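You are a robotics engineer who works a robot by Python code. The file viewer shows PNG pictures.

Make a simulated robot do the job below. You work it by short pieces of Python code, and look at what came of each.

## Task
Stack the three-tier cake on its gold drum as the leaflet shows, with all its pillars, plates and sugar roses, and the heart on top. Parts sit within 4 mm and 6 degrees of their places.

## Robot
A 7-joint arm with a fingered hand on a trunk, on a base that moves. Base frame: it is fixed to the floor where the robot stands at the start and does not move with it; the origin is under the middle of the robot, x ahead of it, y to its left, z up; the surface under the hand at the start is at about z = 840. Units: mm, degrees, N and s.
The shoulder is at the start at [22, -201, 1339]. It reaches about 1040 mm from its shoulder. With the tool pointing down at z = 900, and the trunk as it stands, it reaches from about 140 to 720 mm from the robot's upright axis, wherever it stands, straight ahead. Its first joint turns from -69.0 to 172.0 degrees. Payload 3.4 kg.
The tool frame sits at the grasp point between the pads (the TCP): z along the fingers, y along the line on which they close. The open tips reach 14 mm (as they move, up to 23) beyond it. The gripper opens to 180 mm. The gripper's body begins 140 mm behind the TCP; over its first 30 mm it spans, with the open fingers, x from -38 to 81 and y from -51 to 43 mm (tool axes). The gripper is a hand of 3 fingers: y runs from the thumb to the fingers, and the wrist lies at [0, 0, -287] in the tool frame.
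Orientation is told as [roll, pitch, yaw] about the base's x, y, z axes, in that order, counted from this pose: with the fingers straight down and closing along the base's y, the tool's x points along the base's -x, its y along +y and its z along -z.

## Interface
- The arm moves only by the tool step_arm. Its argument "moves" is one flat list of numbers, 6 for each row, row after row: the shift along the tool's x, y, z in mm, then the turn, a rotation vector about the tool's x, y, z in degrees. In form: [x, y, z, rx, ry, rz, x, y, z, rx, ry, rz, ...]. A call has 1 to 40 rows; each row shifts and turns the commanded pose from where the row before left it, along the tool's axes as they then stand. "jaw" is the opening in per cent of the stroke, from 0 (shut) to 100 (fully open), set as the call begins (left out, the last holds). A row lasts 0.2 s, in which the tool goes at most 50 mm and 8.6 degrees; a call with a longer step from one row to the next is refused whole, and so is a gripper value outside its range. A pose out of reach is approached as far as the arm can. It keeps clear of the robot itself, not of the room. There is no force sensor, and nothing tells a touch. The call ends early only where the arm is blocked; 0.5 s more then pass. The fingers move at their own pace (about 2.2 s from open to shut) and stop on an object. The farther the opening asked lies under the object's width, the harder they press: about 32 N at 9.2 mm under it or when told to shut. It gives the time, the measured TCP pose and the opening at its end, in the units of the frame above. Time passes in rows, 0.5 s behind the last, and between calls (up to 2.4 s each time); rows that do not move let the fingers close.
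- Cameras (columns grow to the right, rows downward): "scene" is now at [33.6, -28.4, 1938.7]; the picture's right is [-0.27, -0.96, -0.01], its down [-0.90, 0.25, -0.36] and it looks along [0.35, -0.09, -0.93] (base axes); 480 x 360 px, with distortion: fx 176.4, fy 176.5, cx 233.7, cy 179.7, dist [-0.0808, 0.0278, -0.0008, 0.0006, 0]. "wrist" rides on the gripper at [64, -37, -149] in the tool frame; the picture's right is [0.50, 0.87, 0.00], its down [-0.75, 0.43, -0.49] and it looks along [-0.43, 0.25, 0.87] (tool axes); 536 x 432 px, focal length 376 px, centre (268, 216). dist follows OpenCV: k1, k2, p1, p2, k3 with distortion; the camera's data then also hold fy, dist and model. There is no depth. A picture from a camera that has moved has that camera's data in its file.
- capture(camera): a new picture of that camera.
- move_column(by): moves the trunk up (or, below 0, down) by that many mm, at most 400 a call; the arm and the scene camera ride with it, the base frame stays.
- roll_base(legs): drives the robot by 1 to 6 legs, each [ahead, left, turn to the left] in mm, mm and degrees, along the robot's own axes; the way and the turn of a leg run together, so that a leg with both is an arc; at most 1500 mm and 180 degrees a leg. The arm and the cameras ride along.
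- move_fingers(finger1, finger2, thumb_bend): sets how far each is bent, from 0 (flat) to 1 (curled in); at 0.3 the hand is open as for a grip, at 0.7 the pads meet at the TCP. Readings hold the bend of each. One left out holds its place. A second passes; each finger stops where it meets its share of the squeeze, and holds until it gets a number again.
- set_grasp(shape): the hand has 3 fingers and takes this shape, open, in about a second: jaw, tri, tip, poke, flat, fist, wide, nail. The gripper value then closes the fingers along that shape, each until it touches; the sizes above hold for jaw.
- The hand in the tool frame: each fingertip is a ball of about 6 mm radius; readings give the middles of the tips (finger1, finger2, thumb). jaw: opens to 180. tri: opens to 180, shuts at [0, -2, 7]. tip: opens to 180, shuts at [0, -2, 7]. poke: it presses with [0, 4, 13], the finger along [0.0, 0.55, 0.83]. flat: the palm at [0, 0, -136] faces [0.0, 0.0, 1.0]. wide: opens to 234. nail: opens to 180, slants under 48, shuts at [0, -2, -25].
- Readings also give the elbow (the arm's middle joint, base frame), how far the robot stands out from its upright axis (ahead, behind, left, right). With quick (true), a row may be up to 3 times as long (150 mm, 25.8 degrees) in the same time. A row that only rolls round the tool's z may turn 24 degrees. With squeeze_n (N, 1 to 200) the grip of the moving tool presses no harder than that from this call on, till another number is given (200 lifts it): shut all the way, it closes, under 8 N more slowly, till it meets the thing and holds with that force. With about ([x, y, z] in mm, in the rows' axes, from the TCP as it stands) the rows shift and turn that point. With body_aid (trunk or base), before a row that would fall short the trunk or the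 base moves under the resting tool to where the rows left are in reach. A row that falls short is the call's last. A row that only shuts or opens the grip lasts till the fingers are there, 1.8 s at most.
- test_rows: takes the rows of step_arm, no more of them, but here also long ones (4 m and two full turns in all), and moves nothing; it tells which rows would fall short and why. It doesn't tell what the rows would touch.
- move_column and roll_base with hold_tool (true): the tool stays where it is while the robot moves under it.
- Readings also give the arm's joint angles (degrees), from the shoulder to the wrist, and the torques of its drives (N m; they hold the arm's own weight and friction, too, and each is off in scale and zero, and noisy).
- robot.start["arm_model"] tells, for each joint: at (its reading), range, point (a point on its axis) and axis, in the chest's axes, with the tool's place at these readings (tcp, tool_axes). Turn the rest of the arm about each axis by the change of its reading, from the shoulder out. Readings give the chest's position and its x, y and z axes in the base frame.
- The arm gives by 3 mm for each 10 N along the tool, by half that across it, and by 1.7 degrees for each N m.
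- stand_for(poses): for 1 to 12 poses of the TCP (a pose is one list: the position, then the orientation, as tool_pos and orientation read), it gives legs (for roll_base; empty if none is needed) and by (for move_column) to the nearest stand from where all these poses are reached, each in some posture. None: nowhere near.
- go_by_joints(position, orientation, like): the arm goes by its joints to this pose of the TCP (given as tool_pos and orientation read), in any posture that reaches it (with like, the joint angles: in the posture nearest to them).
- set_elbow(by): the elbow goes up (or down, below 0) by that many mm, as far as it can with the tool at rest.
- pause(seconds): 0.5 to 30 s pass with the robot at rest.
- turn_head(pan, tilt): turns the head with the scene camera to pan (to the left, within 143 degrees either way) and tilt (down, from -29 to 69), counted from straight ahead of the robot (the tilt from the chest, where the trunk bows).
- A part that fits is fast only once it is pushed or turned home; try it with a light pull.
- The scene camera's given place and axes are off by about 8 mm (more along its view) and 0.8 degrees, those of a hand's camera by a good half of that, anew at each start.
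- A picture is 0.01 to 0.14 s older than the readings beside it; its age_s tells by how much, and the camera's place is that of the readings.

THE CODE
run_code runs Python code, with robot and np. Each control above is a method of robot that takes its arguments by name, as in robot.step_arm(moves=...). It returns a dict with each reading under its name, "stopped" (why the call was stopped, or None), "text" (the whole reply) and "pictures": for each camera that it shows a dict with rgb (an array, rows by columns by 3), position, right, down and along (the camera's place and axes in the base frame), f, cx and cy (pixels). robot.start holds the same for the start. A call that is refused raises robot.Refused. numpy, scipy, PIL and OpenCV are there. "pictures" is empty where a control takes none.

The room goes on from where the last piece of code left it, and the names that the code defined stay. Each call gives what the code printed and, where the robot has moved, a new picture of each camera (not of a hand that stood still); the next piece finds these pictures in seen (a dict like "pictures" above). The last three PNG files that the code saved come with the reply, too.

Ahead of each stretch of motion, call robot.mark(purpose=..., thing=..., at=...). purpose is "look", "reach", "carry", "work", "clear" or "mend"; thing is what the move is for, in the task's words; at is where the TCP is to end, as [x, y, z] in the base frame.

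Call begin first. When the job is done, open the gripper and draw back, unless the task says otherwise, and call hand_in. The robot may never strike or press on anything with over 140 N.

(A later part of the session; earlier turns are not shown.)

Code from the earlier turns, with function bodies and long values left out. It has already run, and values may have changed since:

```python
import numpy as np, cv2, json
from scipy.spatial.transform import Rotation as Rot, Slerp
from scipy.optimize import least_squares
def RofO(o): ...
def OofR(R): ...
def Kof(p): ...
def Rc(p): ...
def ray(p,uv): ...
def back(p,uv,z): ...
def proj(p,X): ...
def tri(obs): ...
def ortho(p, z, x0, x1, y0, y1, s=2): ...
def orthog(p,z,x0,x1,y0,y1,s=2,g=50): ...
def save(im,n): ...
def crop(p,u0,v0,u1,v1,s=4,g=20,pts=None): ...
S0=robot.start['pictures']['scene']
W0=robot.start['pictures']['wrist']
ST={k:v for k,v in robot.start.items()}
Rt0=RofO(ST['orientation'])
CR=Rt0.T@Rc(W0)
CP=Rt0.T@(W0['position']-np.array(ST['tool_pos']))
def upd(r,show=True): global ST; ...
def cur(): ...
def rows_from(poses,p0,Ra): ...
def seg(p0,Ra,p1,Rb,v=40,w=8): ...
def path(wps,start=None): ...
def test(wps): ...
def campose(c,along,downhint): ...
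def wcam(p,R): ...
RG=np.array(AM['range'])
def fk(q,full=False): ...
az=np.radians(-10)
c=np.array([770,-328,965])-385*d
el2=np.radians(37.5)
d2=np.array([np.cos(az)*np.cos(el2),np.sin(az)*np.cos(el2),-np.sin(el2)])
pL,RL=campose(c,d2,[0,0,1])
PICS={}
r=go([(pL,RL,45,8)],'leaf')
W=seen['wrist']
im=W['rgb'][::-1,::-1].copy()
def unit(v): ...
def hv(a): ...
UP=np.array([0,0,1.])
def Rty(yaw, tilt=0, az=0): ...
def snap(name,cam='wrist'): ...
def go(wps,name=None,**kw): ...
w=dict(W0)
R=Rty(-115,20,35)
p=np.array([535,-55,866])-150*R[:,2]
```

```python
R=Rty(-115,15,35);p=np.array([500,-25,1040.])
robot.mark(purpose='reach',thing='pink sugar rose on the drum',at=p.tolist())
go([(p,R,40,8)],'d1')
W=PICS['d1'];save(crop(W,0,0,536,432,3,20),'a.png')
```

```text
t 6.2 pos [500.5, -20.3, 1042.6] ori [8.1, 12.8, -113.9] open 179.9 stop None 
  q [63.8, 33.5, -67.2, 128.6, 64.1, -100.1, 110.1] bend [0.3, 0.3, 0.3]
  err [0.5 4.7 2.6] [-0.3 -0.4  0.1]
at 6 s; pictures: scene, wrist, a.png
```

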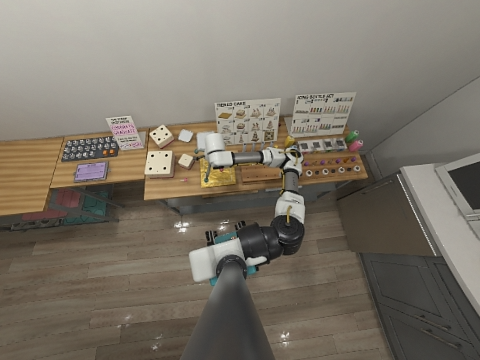

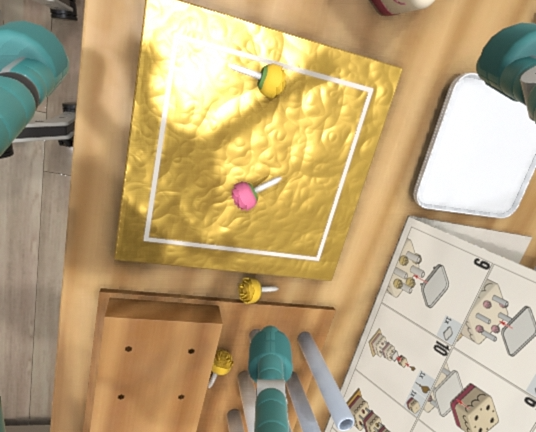

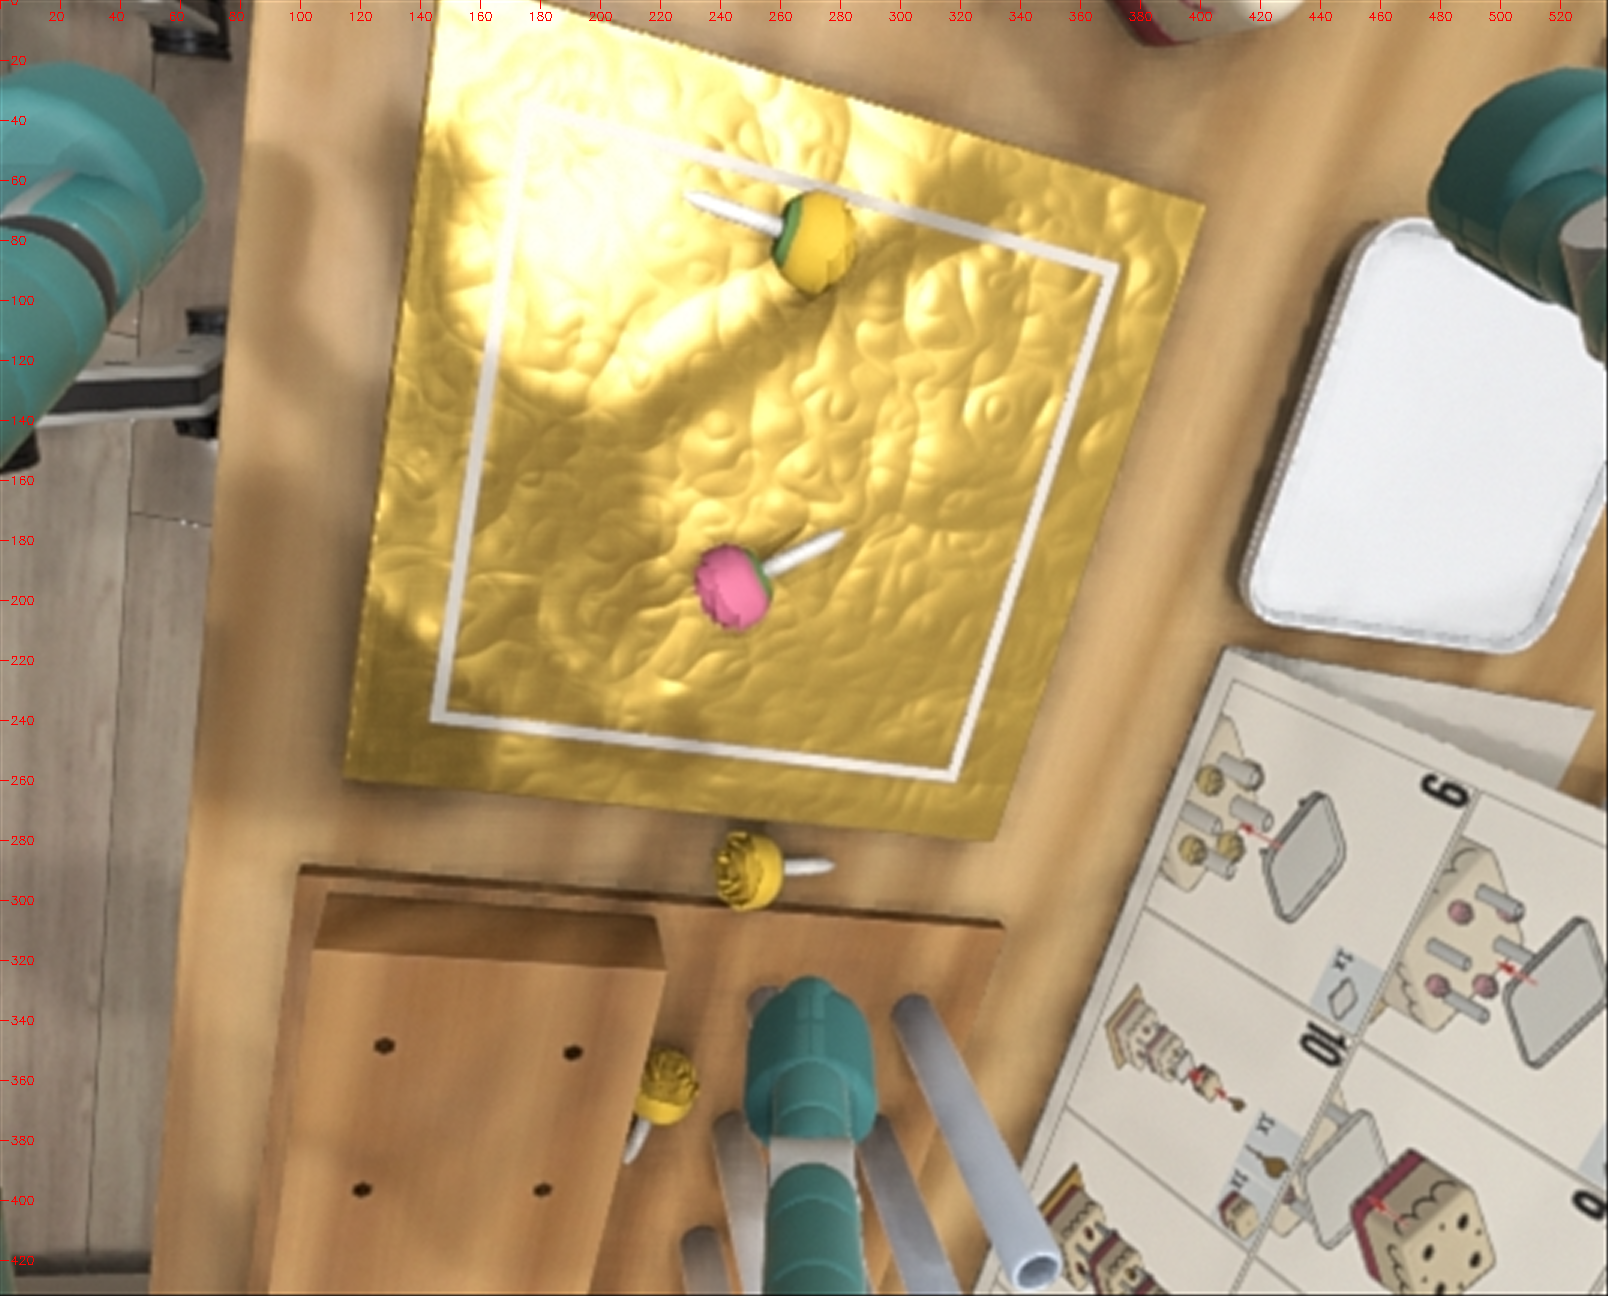

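```python
def blob(p,uv,r=5,dark=True):
    g=p['rgb'].astype(float).mean(2); u,v=uv
    for _ in range(3):
        u0,v0=int(round(u)),int(round(v)); t=g[v0-r:v0+r+1,u0-r:u0+r+1]
        bg=np.median(np.r_[t[0],t[-1],t[:,0],t[:,-1]]); w=(bg-t) if dark else (t-bg); w=np.clip(w-0.25*w.max(),0,None)
        Y,X=np.mgrid[v0-r:v0+r+1,u0-r:u0+r+1]; u,v=(X*w).sum()/w.sum(),(Y*w).sum()/w.sum()
    return np.array([u,v])
def sheet(items,s=10,r=12,n=6):
    T=[]
    for p,uv in items:
        if isinstance(p,str): p=PICS[p]
        u0,v0=round(uv[0])-r,round(uv[1])-r
        t=crop(p,u0,v0,u0+2*r,v0+2*r,s,0,[uv]); cv2.putText(t,'%.1f,%.1f'%tuple(uv),(2,12),0,0.4,(0,0,255),1); t[:,-1]=0;t[-1]=0; T.append(t)
    while len(T)%n: T.append(np.zeros_like(T[0]))
    return np.vstack([np.hstack(T[i:i+n]) for i in range(0,len(T),n)])
F={}
def add(n,pic,uv): F.setdefault(n,{})[pic]=np.array(uv,float)
for n,uv in dict(hF0=(432,276),hB0=(399,300.5),hF1=(404.5,254),hB1=(372,280),hF2=(375,230),hB2=(342,258),hF3=(343,204),hB3=(311,234.5)).items(): add(n,'w0',blob(PICS['w0'],uv,4))
for n,uv in dict(hF0=(128.3,348.5),hB0=(191,351),hF1=(120.7,396.6),hB1=(181,396.6)).items(): add(n,'d1',blob(PICS['d1'],uv,5))
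add('lFR','d1',(146,238.3));add('lBR','d1',(317.2,258.3));add('lBL','d1',(370.3,89.7))
add('lFR','w0',(467,299));add('lBR','w0',(381.5,358.5));add('lBL','w0',(443.5,399));add('lFL','w0',(528,349.5))
add('leafBL','d1',(409,215.5));add('leafBL','w0',(364,395.5));add('leafBL','leaf',(470,48.5))
add('leafBR','w0',(180,286.5))
add('pl0','d1',(345.5,422.3));add('pl0','w0',(343.8,398.5));add('pl0','leaf',(323.5,26))
add('pl1','w0',(312.6,380.6));add('pl1','leaf',(232,26));add('pl3','w0',(244.2,340.7));add('pl3','leaf',(43,26))
items=[(pic,uv) for n in F for pic,uv in F[n].items() if n[0]!='h']
save(sheet(items),'a.png')
W=PICS['d1']
print(proj(W,W['tp']+W['tips']@W['tR'].T))
save(crop(W,240,315,300,375,12,10,proj(W,W['tp']+W['tips']@W['tR'].T)),'b.png')
```

```text
[[483.1  75.7]
 [271.4 336.2]
 [ 61.2  77.3]]
at 6 s; pictures: a.png, b.png
```

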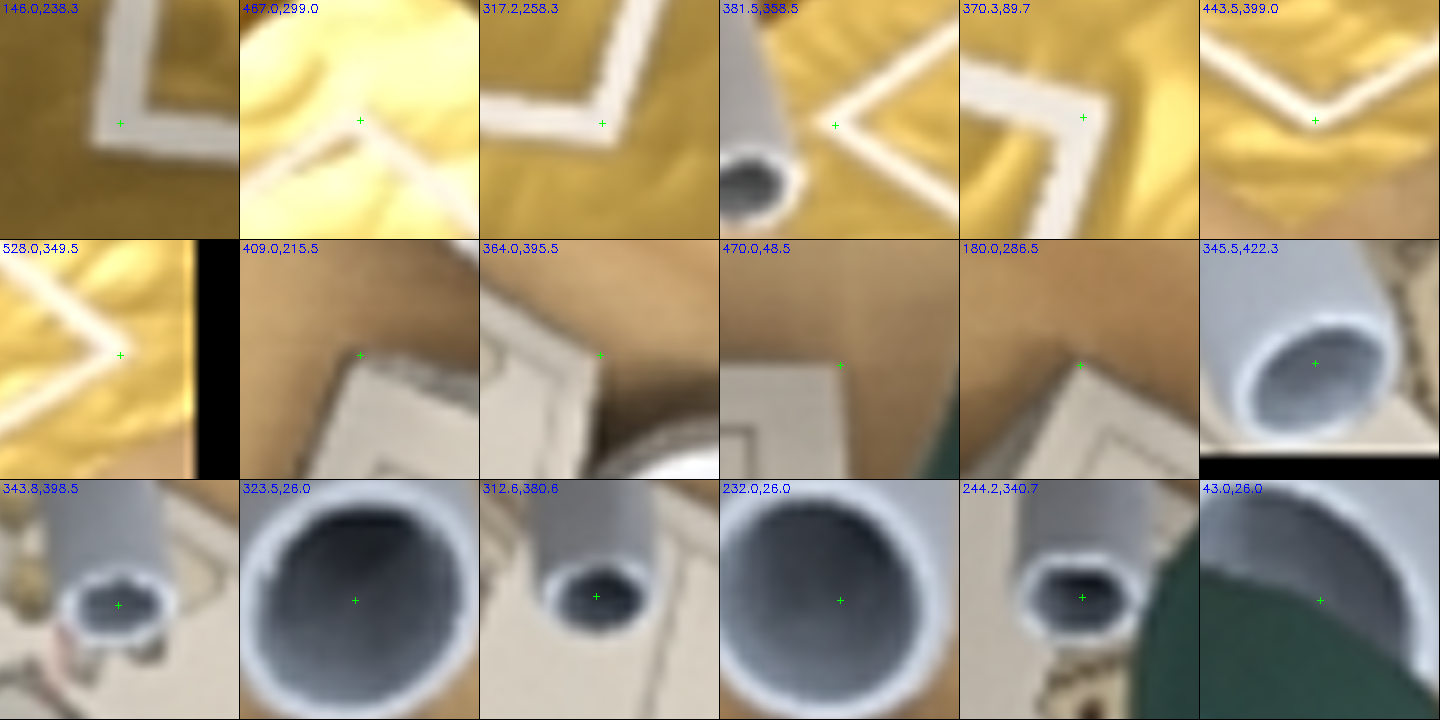

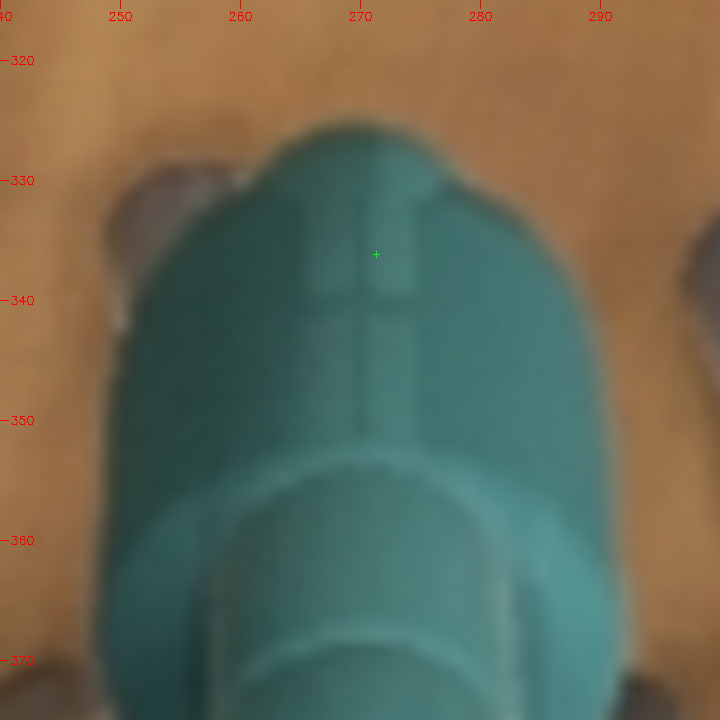

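```python
add('pl0','d1',(345.6,423.8));add('pl0','leaf',(324,26.2));add('pl1','leaf',(230.3,26.3));add('pl1','w0',(313,380.8));del F['pl3']
add('lFR','d1',(145.6,238.2));add('lBR','d1',(316.9,258.3));add('lBL','d1',(369.8,90.0));add('lBL','w0',(443.5,398.5));add('leafBL','d1',(408.3,215.6))
add('lFR','w0',(466.8,299.3))
# average nominal mount
Rs=[];Ps=[]
for n in('w0','leaf','d1'):
    p=PICS[n];Rs.append(p['tR'].T@Rc(p));Ps.append(p['tR'].T@(p['position']-p['tp']))
print(np.round(Ps,2));CR0=Rot.from_matrix(Rs).mean().as_matrix();CP0=np.mean(Ps,0)
print([Rot.from_matrix(r@CR0.T).as_rotvec(degrees=True).round(2).tolist() for r in Rs])
TIPOBS=[(np.array([-83.,48,7]),np.array([269.8,335.6]))]
MX=np.zeros(7)
def mount(x): return CR0@Rot.from_rotvec(np.radians(x[:3])).as_matrix(),CP0+x[3:6],376.5*(1+x[6]/100)
def pin(Xc,f): return np.array([268+f*Xc[...,0]/Xc[...,2],216+f*Xc[...,1]/Xc[...,2]]).T
DP={}
def cam(n):
    p=PICS[n] if isinstance(n,str) else n
    d=DP.get(n,np.zeros(6)) if isinstance(n,str) else np.zeros(6)
    R=Rot.from_rotvec(np.radians(d[:3])).as_matrix()@p['tR'];t=p['tp']+d[3:]
    cr,cp,f=mount(MX);M=R@cr
    return dict(rgb=p.get('rgb'),position=t+R@cp,right=M[:,0],down=M[:,1],along=M[:,2],f=f,cx=268.,cy=216.,tp=t,tR=R)
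def wcam(p,R): return cam(dict(tp=np.array(p,float),tR=R))
XF={}
def BA(sp=0.4,sr=0.1,verbose=True):
    global MX,CR,CP
    names=[n for n in F if len(F[n])>=2];pics=sorted({p for n in names for p in F[n]})
    X0=np.array([tri([(cam(p),uv) for p,uv in F[n].items()])[0] for n in names])
    ii=np.array([i for i,n in enumerate(names) for p in F[n]]);jj=np.array([pics.index(p) for n in names for p in F[n]]);UV=np.array([uv for n in names for uv in F[n].values()])
    TR=np.array([PICS[p]['tR'] for p in pics]);TP=np.array([PICS[p]['tp'] for p in pics])
    def res(x,raw=False):
        cr,cp,f=mount(x[:7]);D=x[7:7+6*len(pics)].reshape(-1,6);X=x[7+6*len(pics):].reshape(-1,3)
        R=Rot.from_rotvec(np.radians(D[:,:3])).as_matrix()@TR;c=TP+D[:,3:]+R@cp;M=R@cr
        e=pin(np.einsum('ni,nij->nj',X[ii]-c[jj],M[jj]),f)-UV
        et=np.array([pin((t-cp)@cr,f)-uv for t,uv in TIPOBS])
        if raw: return e,et,D,X
        return np.r_[e.ravel()/0.4,et.ravel()/1.0,x[:3]/0.5,x[3:6]/3,x[6]/0.3,(D[:,:3]/sr).ravel(),(D[:,3:]/sp).ravel()]
    s=least_squares(res,np.r_[MX,np.zeros(6*len(pics)),X0.ravel()],loss='soft_l1',f_scale=2)
    MX=s.x[:7].copy();e,et,D,X=res(s.x,True);CR,CP,_=mount(MX)
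    for p,d in zip(pics,D): DP[p]=d
    for n,x in zip(names,X): XF[n]=x
    sd=np.sqrt(np.diag(np.linalg.inv(s.jac.T@s.jac)))
    print('mount',MX.round(2).tolist(),'sd',sd[:7].round(2).tolist(),'rms',np.sqrt((e**2).mean()).round(2),'tips',et.round(1).tolist())
    if verbose:
        for p,d in zip(pics,D): print(' ',p,d.round(2).tolist())
        for i,n in enumerate(names): print(' ',n,X[i],np.abs(e[ii==i]).max().round(1))
BA()
save(np.hstack([crop(PICS['d1'],220,160,300,220,8,10),crop(PICS['d1'],220,50,300,110,8,10)]),'a.png')
save(np.hstack([crop(PICS['w0'],430,330,470,375,12,10),crop(PICS['w0'],470,350,520,395,12,10)]),'b.png')
```

```text
[[  64.7  -36.1 -148.7]
 [  64.6  -37.  -151.8]
 [  62.4  -37.9 -149.1]]
[[-0.08, -0.14, 0.09], [0.06, 0.06, -0.1], [0.02, 0.08, 0.01]]
mount [-0.21, 0.35, -0.05, -6.59, 1.46, 6.03, 0.03] sd [0.18, 0.17, 0.16, 0.91, 1.0, 1.07, 0.28] rms 0.11 tips [[0.0, -0.2]]
  d1 [0.03, 0.02, 0.02, -0.03, -0.01, -0.15]
  leaf [0.01, 0.01, 0.04, 0.08, -0.05, 0.07]
  w0 [0.04, -0.04, -0.04, -0.05, 0.06, 0.08]
  hF0 [ 416.8 -233.6  880.8] 0.0
  hB0 [ 475.8 -244.1  880.8] 0.1
  hF1 [ 406.5 -292.8  880.6] 0.1
  hB1 [ 465.5 -303.2  880.8] 0.1
  lFR [ 435.3 -130.1  854.4] 0.1
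  lBR [ 609.9 -160.   854.3] 0.1
  lBL [639.7  14.2 853.3] 0.0
  leafBL [ 716.2 -115.5  846.4] 0.4
  pl0 [ 608.5 -267.4  969. ] 0.2
  pl1 [ 599.  -326.   968.2] 0.1
at 6 s; pictures: a.png, b.png
```

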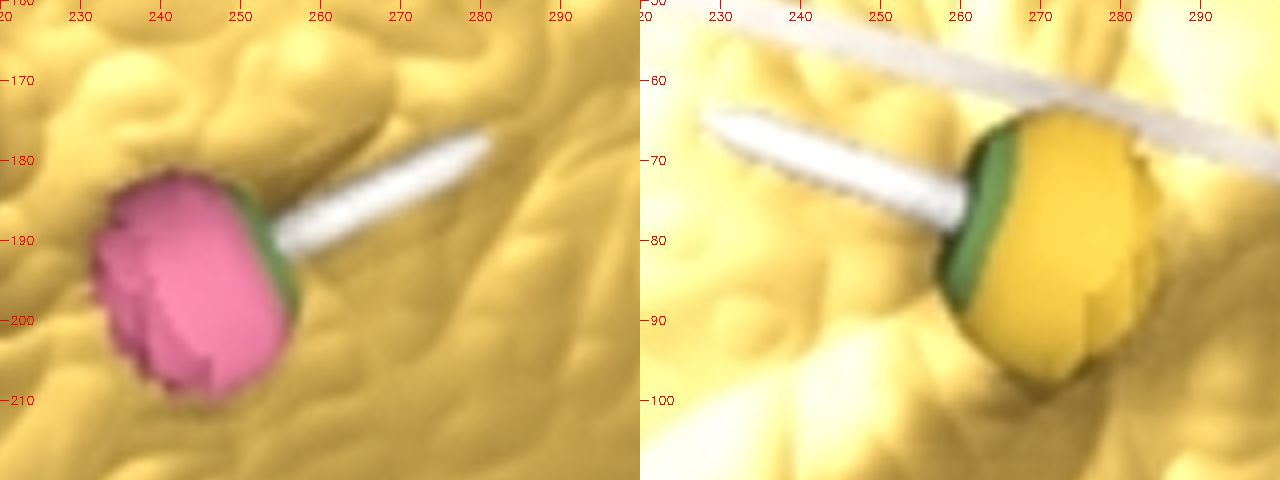

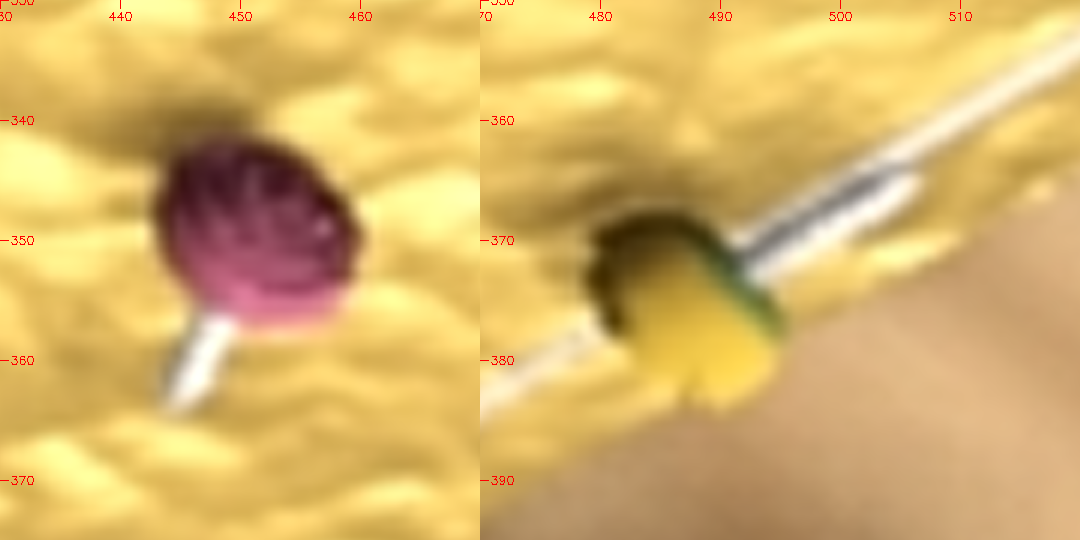

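```python
def T2(**o): 
    X,e=tri([(cam(n),np.array(uv,float)) for n,uv in o.items()]); return X,np.abs(e).max()
for nm,h,t in [('P2',dict(d1=(244.3,195.6),w0=(451.2,349.7)),dict(d1=(281,177.6),w0=(444.3,364.2))),('Y1',dict(d1=(272,80.3),w0=(486.8,375.7)),dict(d1=(228.5,64.7),w0=(506.5,364)))]:
    H,e1=T2(**h);T,e2=T2(**t);a=T-H
    print(nm,H,e1,T,e2,np.linalg.norm(a),np.degrees(np.arctan2(a[1],a[0])),np.degrees(np.arcsin(a[2]/np.linalg.norm(a))))
    c=cam('d1');print('mm/px',((H-c['position'])@c['along'])/376.5)
save(orthog(cam('d1'),854,380,760,-330,120,3),'a.png')
save(orthog(cam('w0'),854,380,860,-680,-150,2.8),'b.png')
print(T2(d1=(100.5,288.8),w0=(457,263)))
```

```text
P2 [524.3 -84.4 866.5] 0.1 [558.1 -67.4 865.2] 0.0 37.85974658308474 26.77825399560241 -2.052290570269537
mm/px 0.9179952187123382
Y1 [541.8  16.7 866.9] 0.2 [504.8  26.2 864.8] 1.1 38.29629467326592 165.66380691764832 -3.2374368009721213
mm/px 0.8309786032103887
(array([ 391.9, -187. ,  846.8]), np.float64(1.3))
at 6 s; pictures: a.png, b.png
```

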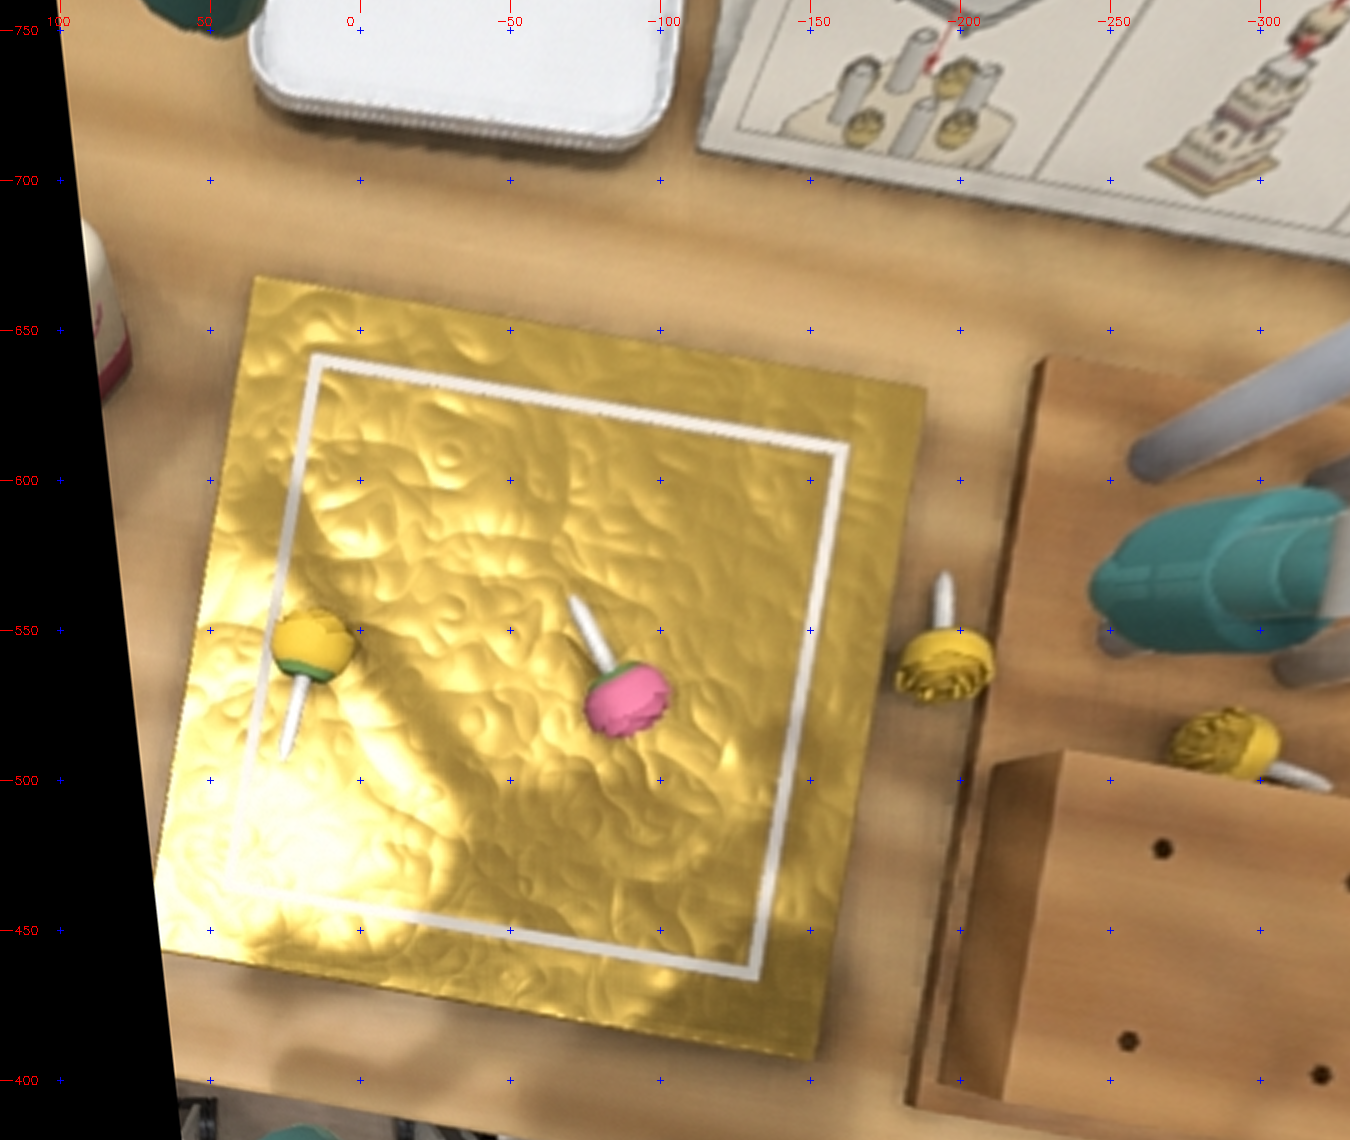

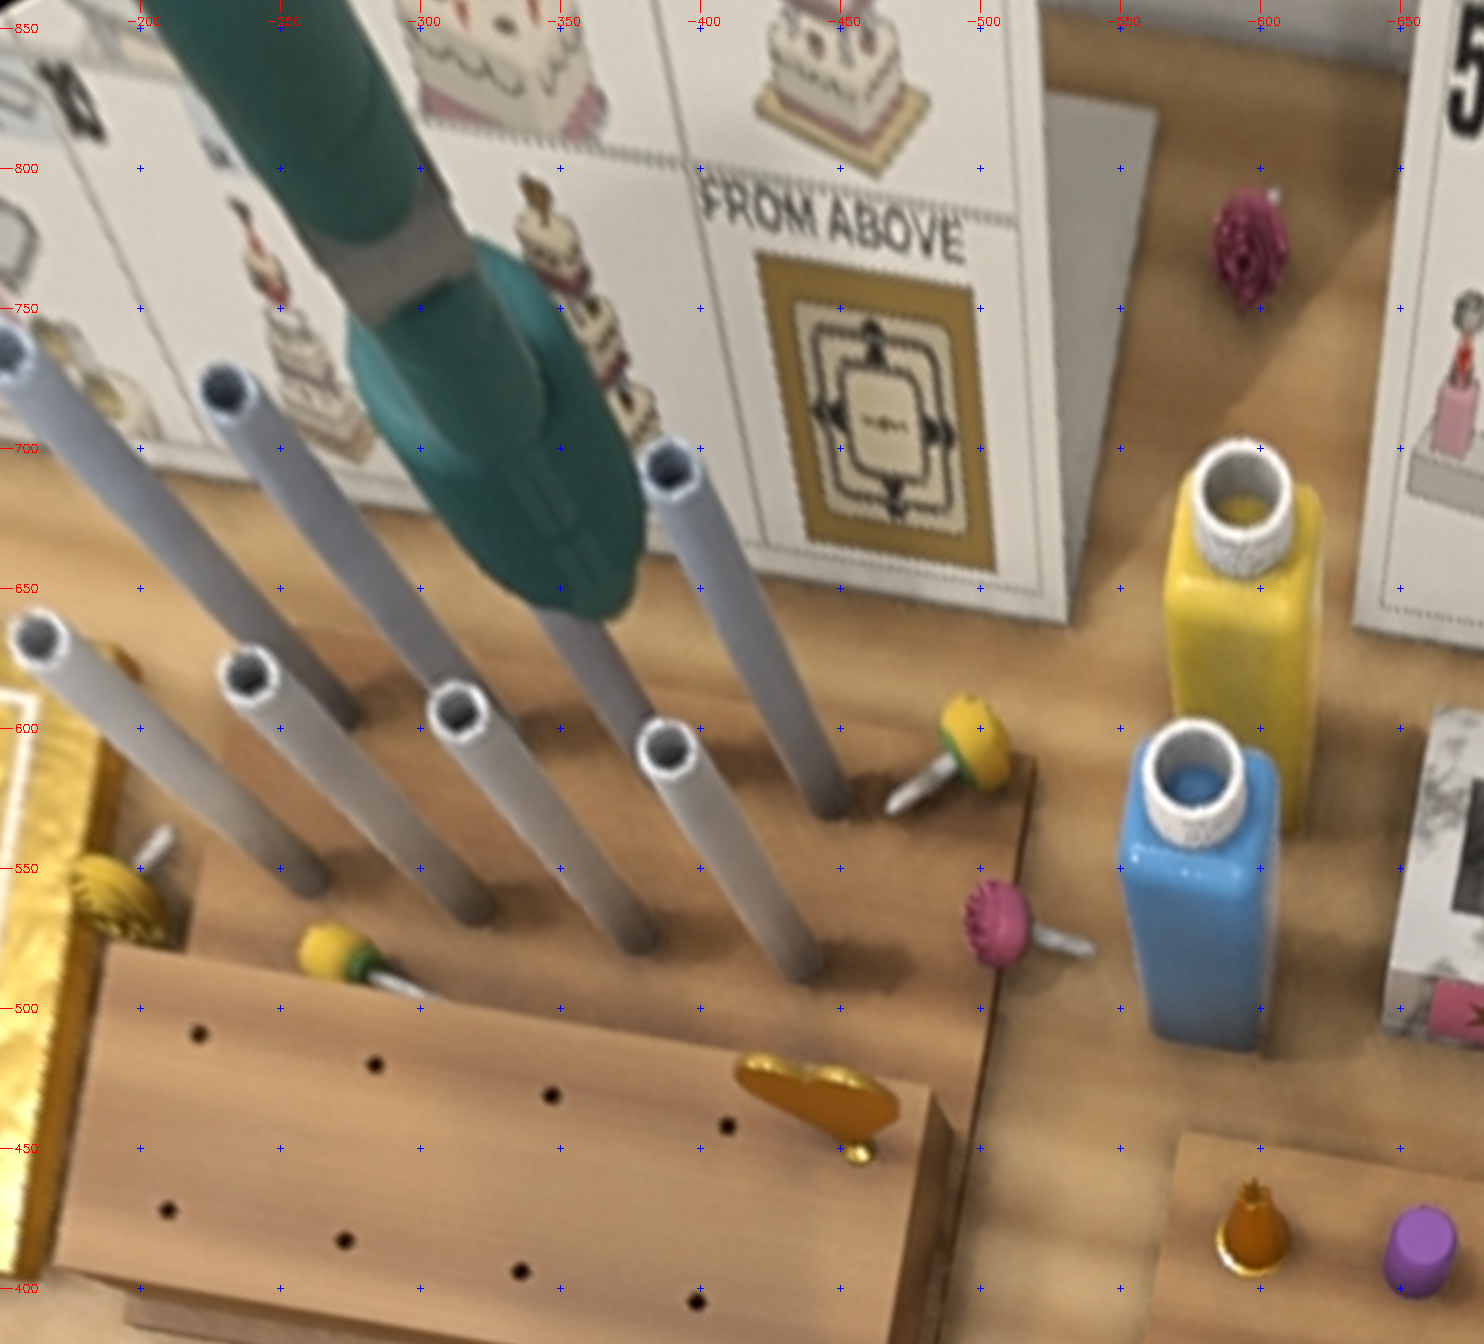

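```python
def chest():
    C=np.array(ST['chest axes']).T;U,_,Vt=np.linalg.svd(C);return np.array(ST['chest position'],float),U@Vt
def ik(p,R,q0=None,ch=None,it=60,wq=0.0):
    c,C=ch or chest();pt=C.T@(np.array(p,float)-c);Rt=C.T@R;q=np.array(ST['joint angles'] if q0 is None else q0,float)
    for _ in range(it):
        pp,Rr,ax,po=fk(q,True);e=np.r_[(pt-pp)/300,Rot.from_matrix(Rt@Rr.T).as_rotvec()]
        if np.linalg.norm(e)<5e-4: break
        J=np.r_[np.cross(ax,pp-po).T/300,ax.T];m=np.minimum(q-RG[:,0],RG[:,1]-q);w=np.clip(m/25,0.03,1)
        dq=w*(J.T@np.linalg.solve((J*w)@J.T+1e-4*np.eye(6),e));dq=np.degrees(dq);dq*=min(1,15/np.abs(dq).max())
        q=np.clip(q+dq,RG[:,0],RG[:,1])
    return q,np.linalg.norm(e)*300
def sim(wps,q=None,ch=None,start=None):
    for wp in wps:
        ps=path([wp],start);worst=0
        for p,R in ps: q,e=ik(p,R,q,ch);worst=max(worst,e)
        c,C=ch or chest();po=fk(q,True)[3]
        print('  sim',ps[-1][0],q.round(0),'err %.1f'%worst,'elbow',C@po[3]+c);start=ps[-1]
    return q
H=np.array([524.3,-84.4,866.6]);azp=26.8
Rg=Rty(azp-150,40,azp);pg=H+3*UP-1*hv(azp)-12*Rg[:,2]
a_t=Rg.T@hv(azp)
def Rins(a_t,az):
    # stem a_t (tool frame) points down, tool z leans toward azimuth az
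    e1=unit(a_t);e2=unit(np.array([0,0,1.])-e1*e1[2]);A=np.c_[e1,e2,np.cross(e1,e2)]
    B=np.c_[-UP,hv(az),np.cross(-UP,hv(az))];return B@A.T
for azi in(-40,-10,20,50,80,110):
    Ri=Rins(a_t,azi);print(azi,OofR(Ri),'cam',Ri@CP)
    sim([(pg-60*Rg[:,2],Rg),(pg+60*UP,Rg),(XF['hF0']+55*UP,Ri)])
```

```text
-40 [-30.8 -41.6   1.9] cam [-138.3   38.5   68.1]
  sim [ 482.1 -105.7  924.8] [ 29.  58. -70. 137.  13. -63. 116.] err 0.1 elbow [ 143.2 -509.  1143.1]
  sim [516.5 -88.3 938.8] [ 34.  54. -69. 134.  18. -65. 113.] err 0.0 elbow [ 174.6 -489.4 1134.6]
  sim [ 416.8 -233.6  935.8] [  79.   39. -136.  142.   20. -115.   37.] err 0.1 elbow [ 326.5 -422.6 1253.8]
-10 [-30.8 -41.6  31.9] cam [-139.   -35.8   68.1]
  sim [ 482.1 -105.7  924.8] [ 29.  58. -70. 137.  13. -63. 116.] err 0.1 elbow [ 143.2 -509.  1143.1]
  sim [516.5 -88.3 938.8] [ 34.  54. -69. 134.  18. -65. 113.] err 0.0 elbow [ 174.6 -489.4 1134.6]
  sim [ 416.8 -233.6  935.8] [  45.   67. -110.  143.  -22.  -86.  -11.] err 1.8 elbow [ 140.4 -540.7 1205.1]
20 [-30.8 -41.6  61.9] cam [-102.5 -100.5   68.1]
  sim [ 482.1 -105.7  924.8] [ 29.  58. -70. 137.  13. -63. 116.] err 0.1 elbow [ 143.2 -509.  1143.1]
  sim [516.5 -88.3 938.8] [ 34.  54. -69. 134.  18. -65. 113.] err 0.0 elbow [ 174.6 -489.4 1134.6]
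  sim [ 416.8 -233.6  935.8] [  45.   87. -106.  137.  -32.  -38.  -21.] err 0.0 elbow [  52.7 -579.8 1297.1]
50 [-30.8 -41.6  91.9] cam [ -38.5 -138.3   68.1]
  sim [ 482.1 -105.7  924.8] [ 29.  58. -70. 137.  13. -63. 116.] err 0.1 elbow [ 143.2 -509.  1143.1]
  sim [516.5 -88.3 938.8] [ 34.  54. -69. 134.  18. -65. 113.] err 0.0 elbow [ 174.6 -489.4 1134.6]
  sim [ 416.8 -233.6  935.8] [   5.  -12.   39.  136.   45. -115.  172.] err 57.2 elbow [  81.5 -135.2  959.9]
80 [-30.8 -41.6 121.9] cam [  35.8 -139.    68.1]
  sim [ 482.1 -105.7  924.8] [ 29.  58. -70. 137.  13. -63. 116.] err 0.1 elbow [ 143.2 -509.  1143.1]
  sim [516.5 -88.3 938.8] [ 34.  54. -69. 134.  18. -65. 113.] err 0.0 elbow [ 174.6 -489.4 1134.6]
  sim [ 416.8 -233.6  935.8] [ 17.  82. -39. 119. 121. -46. 168.] err 0.0 elbow [  69.2 -575.3 1275.3]
110 [-30.8 -41.6 151.9] cam [ 100.5 -102.5   68.1]
  sim [ 482.1 -105.7  924.8] [ 29.  58. -70. 137.  13. -63. 116.] err 0.1 elbow [ 143.2 -509.  1143.1]
  sim [516.5 -88.3 938.8] [ 34.  54. -69. 134.  18. -65. 113.] err 0.0 elbow [ 174.6 -489.4 1134.6]
  sim [ 416.8 -233.6  935.8] [ 36.  66. -45. 101. 119. -82. 152.] err 0.0 elbow [ 147.2 -537.9 1203.9]
at 6 s; pictures: none, as the robot has not moved
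```

```python
robot.mark(purpose='reach',thing='pink sugar rose on the drum',at=pg.round().tolist())
r=go([(pg-55*Rg[:,2],Rg,25,5)],'p2a',jaw=24)
print(r['text'])
W=cam('p2a');tp=W['tp']+PICS['p2a']['tips']@W['tR'].T
save(crop(W,0,0,536,432,3,20,proj(W,np.vstack([tp,H,H+38*hv(azp)]))),'a.png')
s=snap('s2','scene');save(crop(s,170,130,290,220,10,10),'b.png')
```

```text
t 8.1 pos [481.3, -105.1, 918.7] ori [22.4, 33.9, -116.3] open 55.8 stop None 
  q [30.5, 57.0, -72.8, 136.2, 11.5, -62.9, 116.9] bend [0.57, 0.57, 0.58]
  err [-3.7 -0.8 -2.2] [0.2 0.2 0.1]
time_s: 8.1
tool_pos: [481.3, -105.1, 918.7]
orientation: [22.4, 33.9, -116.3]
opening: 55.8
shape: jaw
bend: [0.57, 0.57, 0.58]
fingertips: [[31.8, 17.5, 7.9], [-30.8, 18.1, 8.3], [0.3, -34.2, 7.5]]
joint angles: [30.5, 57.0, -72.8, 136.2, 11.5, -62.9, 116.9]
joint torques: [9.66, 9.3, 7.76, 6.63, -1.1, 0.34, 0.09]
elbow: [150.4, -508.3, 1139.1]
joints allow a turn about the tool's z of: [130.0, -330.0]
trunk travel left (down, up): [-444.0, 98.0]
robot x, y, heading: [-0.3, 0.6, 0.1]
stands out: [520.0, 256.0, 239.0, 587.0]
chest position: [3.1, -6.6, 1339.0]
chest axes: [[1.0, 0.0001, -0.0071], [0.0, 1.0, 0.0046], [0.0071, -0.0046, 1.0]]
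head pan, tilt: [-15.6, 68.8]
at 8 s; pictures: scene, wrist, a.png, b.png
```

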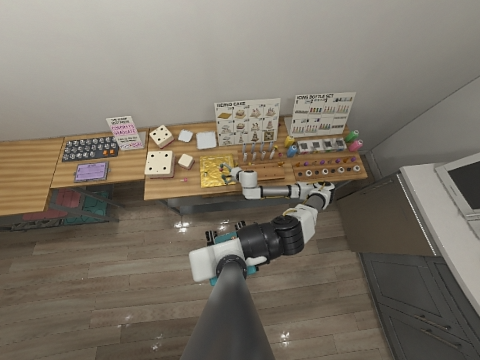

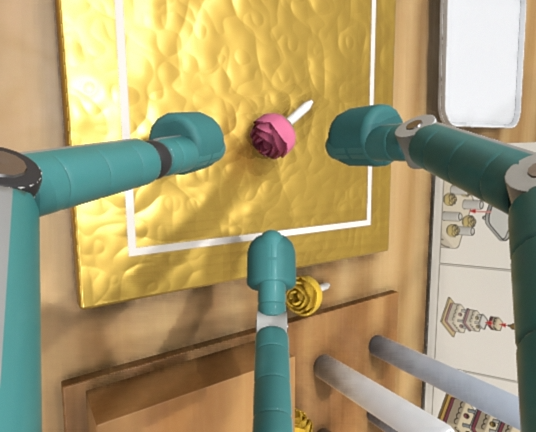

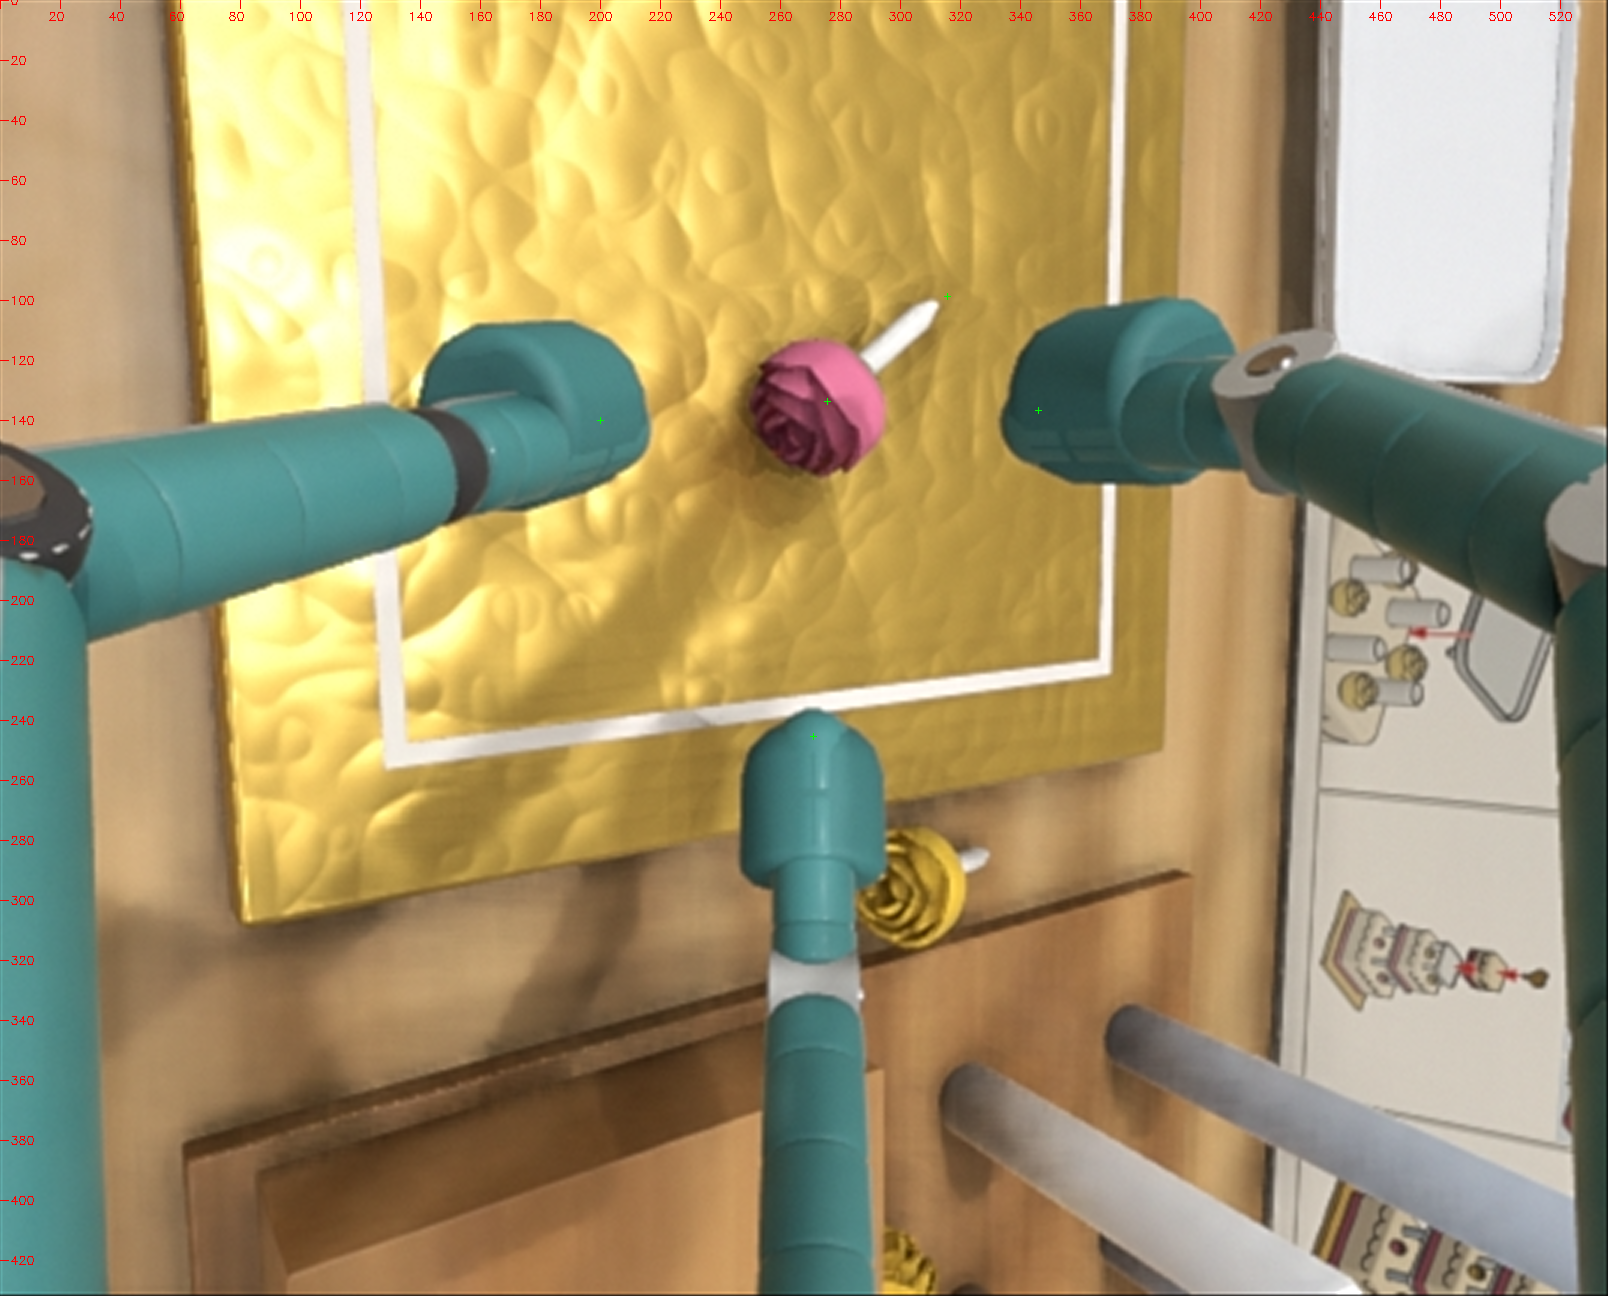

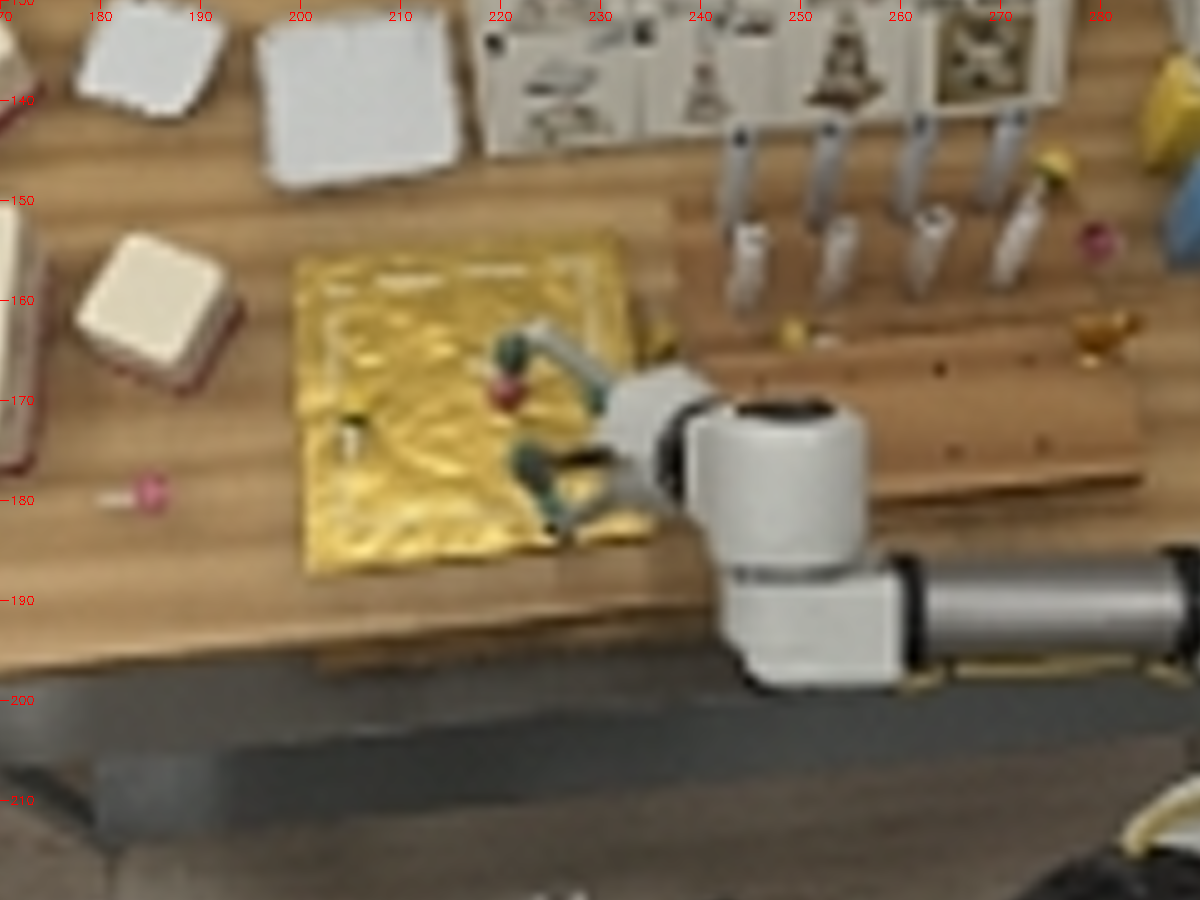

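```python
print(ST['opening'],ST['fingertips'],ST['tool_pos'],ST['time_s'])
def fingerview(n,ang,s=5):
    p=PICS[n];c=cam(dict(tp=np.zeros(3),tR=np.eye(3),rgb=p['rgb']))
    rs=np.arange(-20,120,1/s);zs=np.arange(-140,30,1/s);Z,Rr=np.meshgrid(zs,rs,indexing='ij')
    X=np.c_[Rr.ravel()*np.cos(np.radians(ang)),Rr.ravel()*np.sin(np.radians(ang)),Z.ravel()]
    uv=proj(c,X).reshape(*Z.shape,2).astype(np.float32);im=cv2.remap(p['rgb'],uv[...,0],uv[...,1],cv2.INTER_CUBIC)
    for r in range(0,120,20):
        for z in range(-120,30,20):
            cv2.drawMarker(im,((r+20)*s,(z+140)*s),(255,0,0),cv2.MARKER_CROSS,6,1);cv2.putText(im,'%d,%d'%(r,z),((r+20)*s+3,(z+140)*s-3),0,0.3,(255,0,0),1)
    return im
save(np.hstack([fingerview('p2a',30),fingerview('p2a',-90)]),'a.png')
save(np.hstack([fingerview('d1',30),fingerview('d1',-90)]),'b.png')
add('lFR','p2a',(131.2,252.2));add('lBR','p2a',(368.3,222.2))
add('P2h','p2a',(272.6,135.8));add('P2h','d1',(244.3,195.6));add('P2h','w0',(451.2,349.7))
add('P2t','p2a',(311.8,100.5));add('P2t','d1',(281,177.6));add('P2t','w0',(444.3,364.2))
add('dFR','p2a',(81,307.3));add('dFR','d1',(114.8,259));add('dBR','p2a',(387.8,249.6));add('dBR','d1',(331.3,280))
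BA()
save(sheet([(pic,uv) for n in('lFR','lBR','P2t','dFR','dBR') for pic,uv in F[n].items()]),'c.png')
```

```text
55.8 [[31.8, 17.5, 7.9], [-30.8, 18.1, 8.3], [0.3, -34.2, 7.5]] [481.3, -105.1, 918.7] 8.1
mount [-0.18, 0.18, -0.2, -6.37, 1.99, 6.6, -0.16] sd [0.13, 0.13, 0.13, 0.91, 0.88, 1.02, 0.27] rms 0.17 tips [[-0.2, 0.4]]
  d1 [-0.01, 0.07, 0.01, -0.29, -0.19, -0.08]
  leaf [0.03, 0.02, 0.05, 0.03, 0.02, 0.07]
  p2a [0.02, -0.02, -0.02, 0.43, 0.16, -0.08]
  w0 [0.02, -0.02, -0.01, -0.14, 0.01, 0.09]
  hF0 [ 415.9 -234.9  880.1] 0.1
  hB0 [ 475.2 -245.2  880. ] 0.1
  hF1 [ 405.6 -294.2  880.2] 0.2
  hB1 [ 464.8 -304.4  880.3] 0.1
  lFR [ 434.2 -131.8  853.1] 0.7
  lBR [ 609.4 -160.7  853. ] 0.2
  lBL [639.4  14.3 851.1] 0.1
  leafBL [ 716.1 -115.8  844.6] 0.5
  pl0 [ 608.3 -267.7  968.4] 0.4
  pl1 [ 598.8 -326.4  967.5] 0.0
  P2h [523.6 -85.  864.7] 0.1
  P2t [557.5 -67.5 863.6] 0.3
  dFR [ 405.8 -151.7  852.9] 0.2
  dBR [ 631.3 -190.   851.3] 0.0
at 8 s; pictures: a.png, b.png, c.png
```

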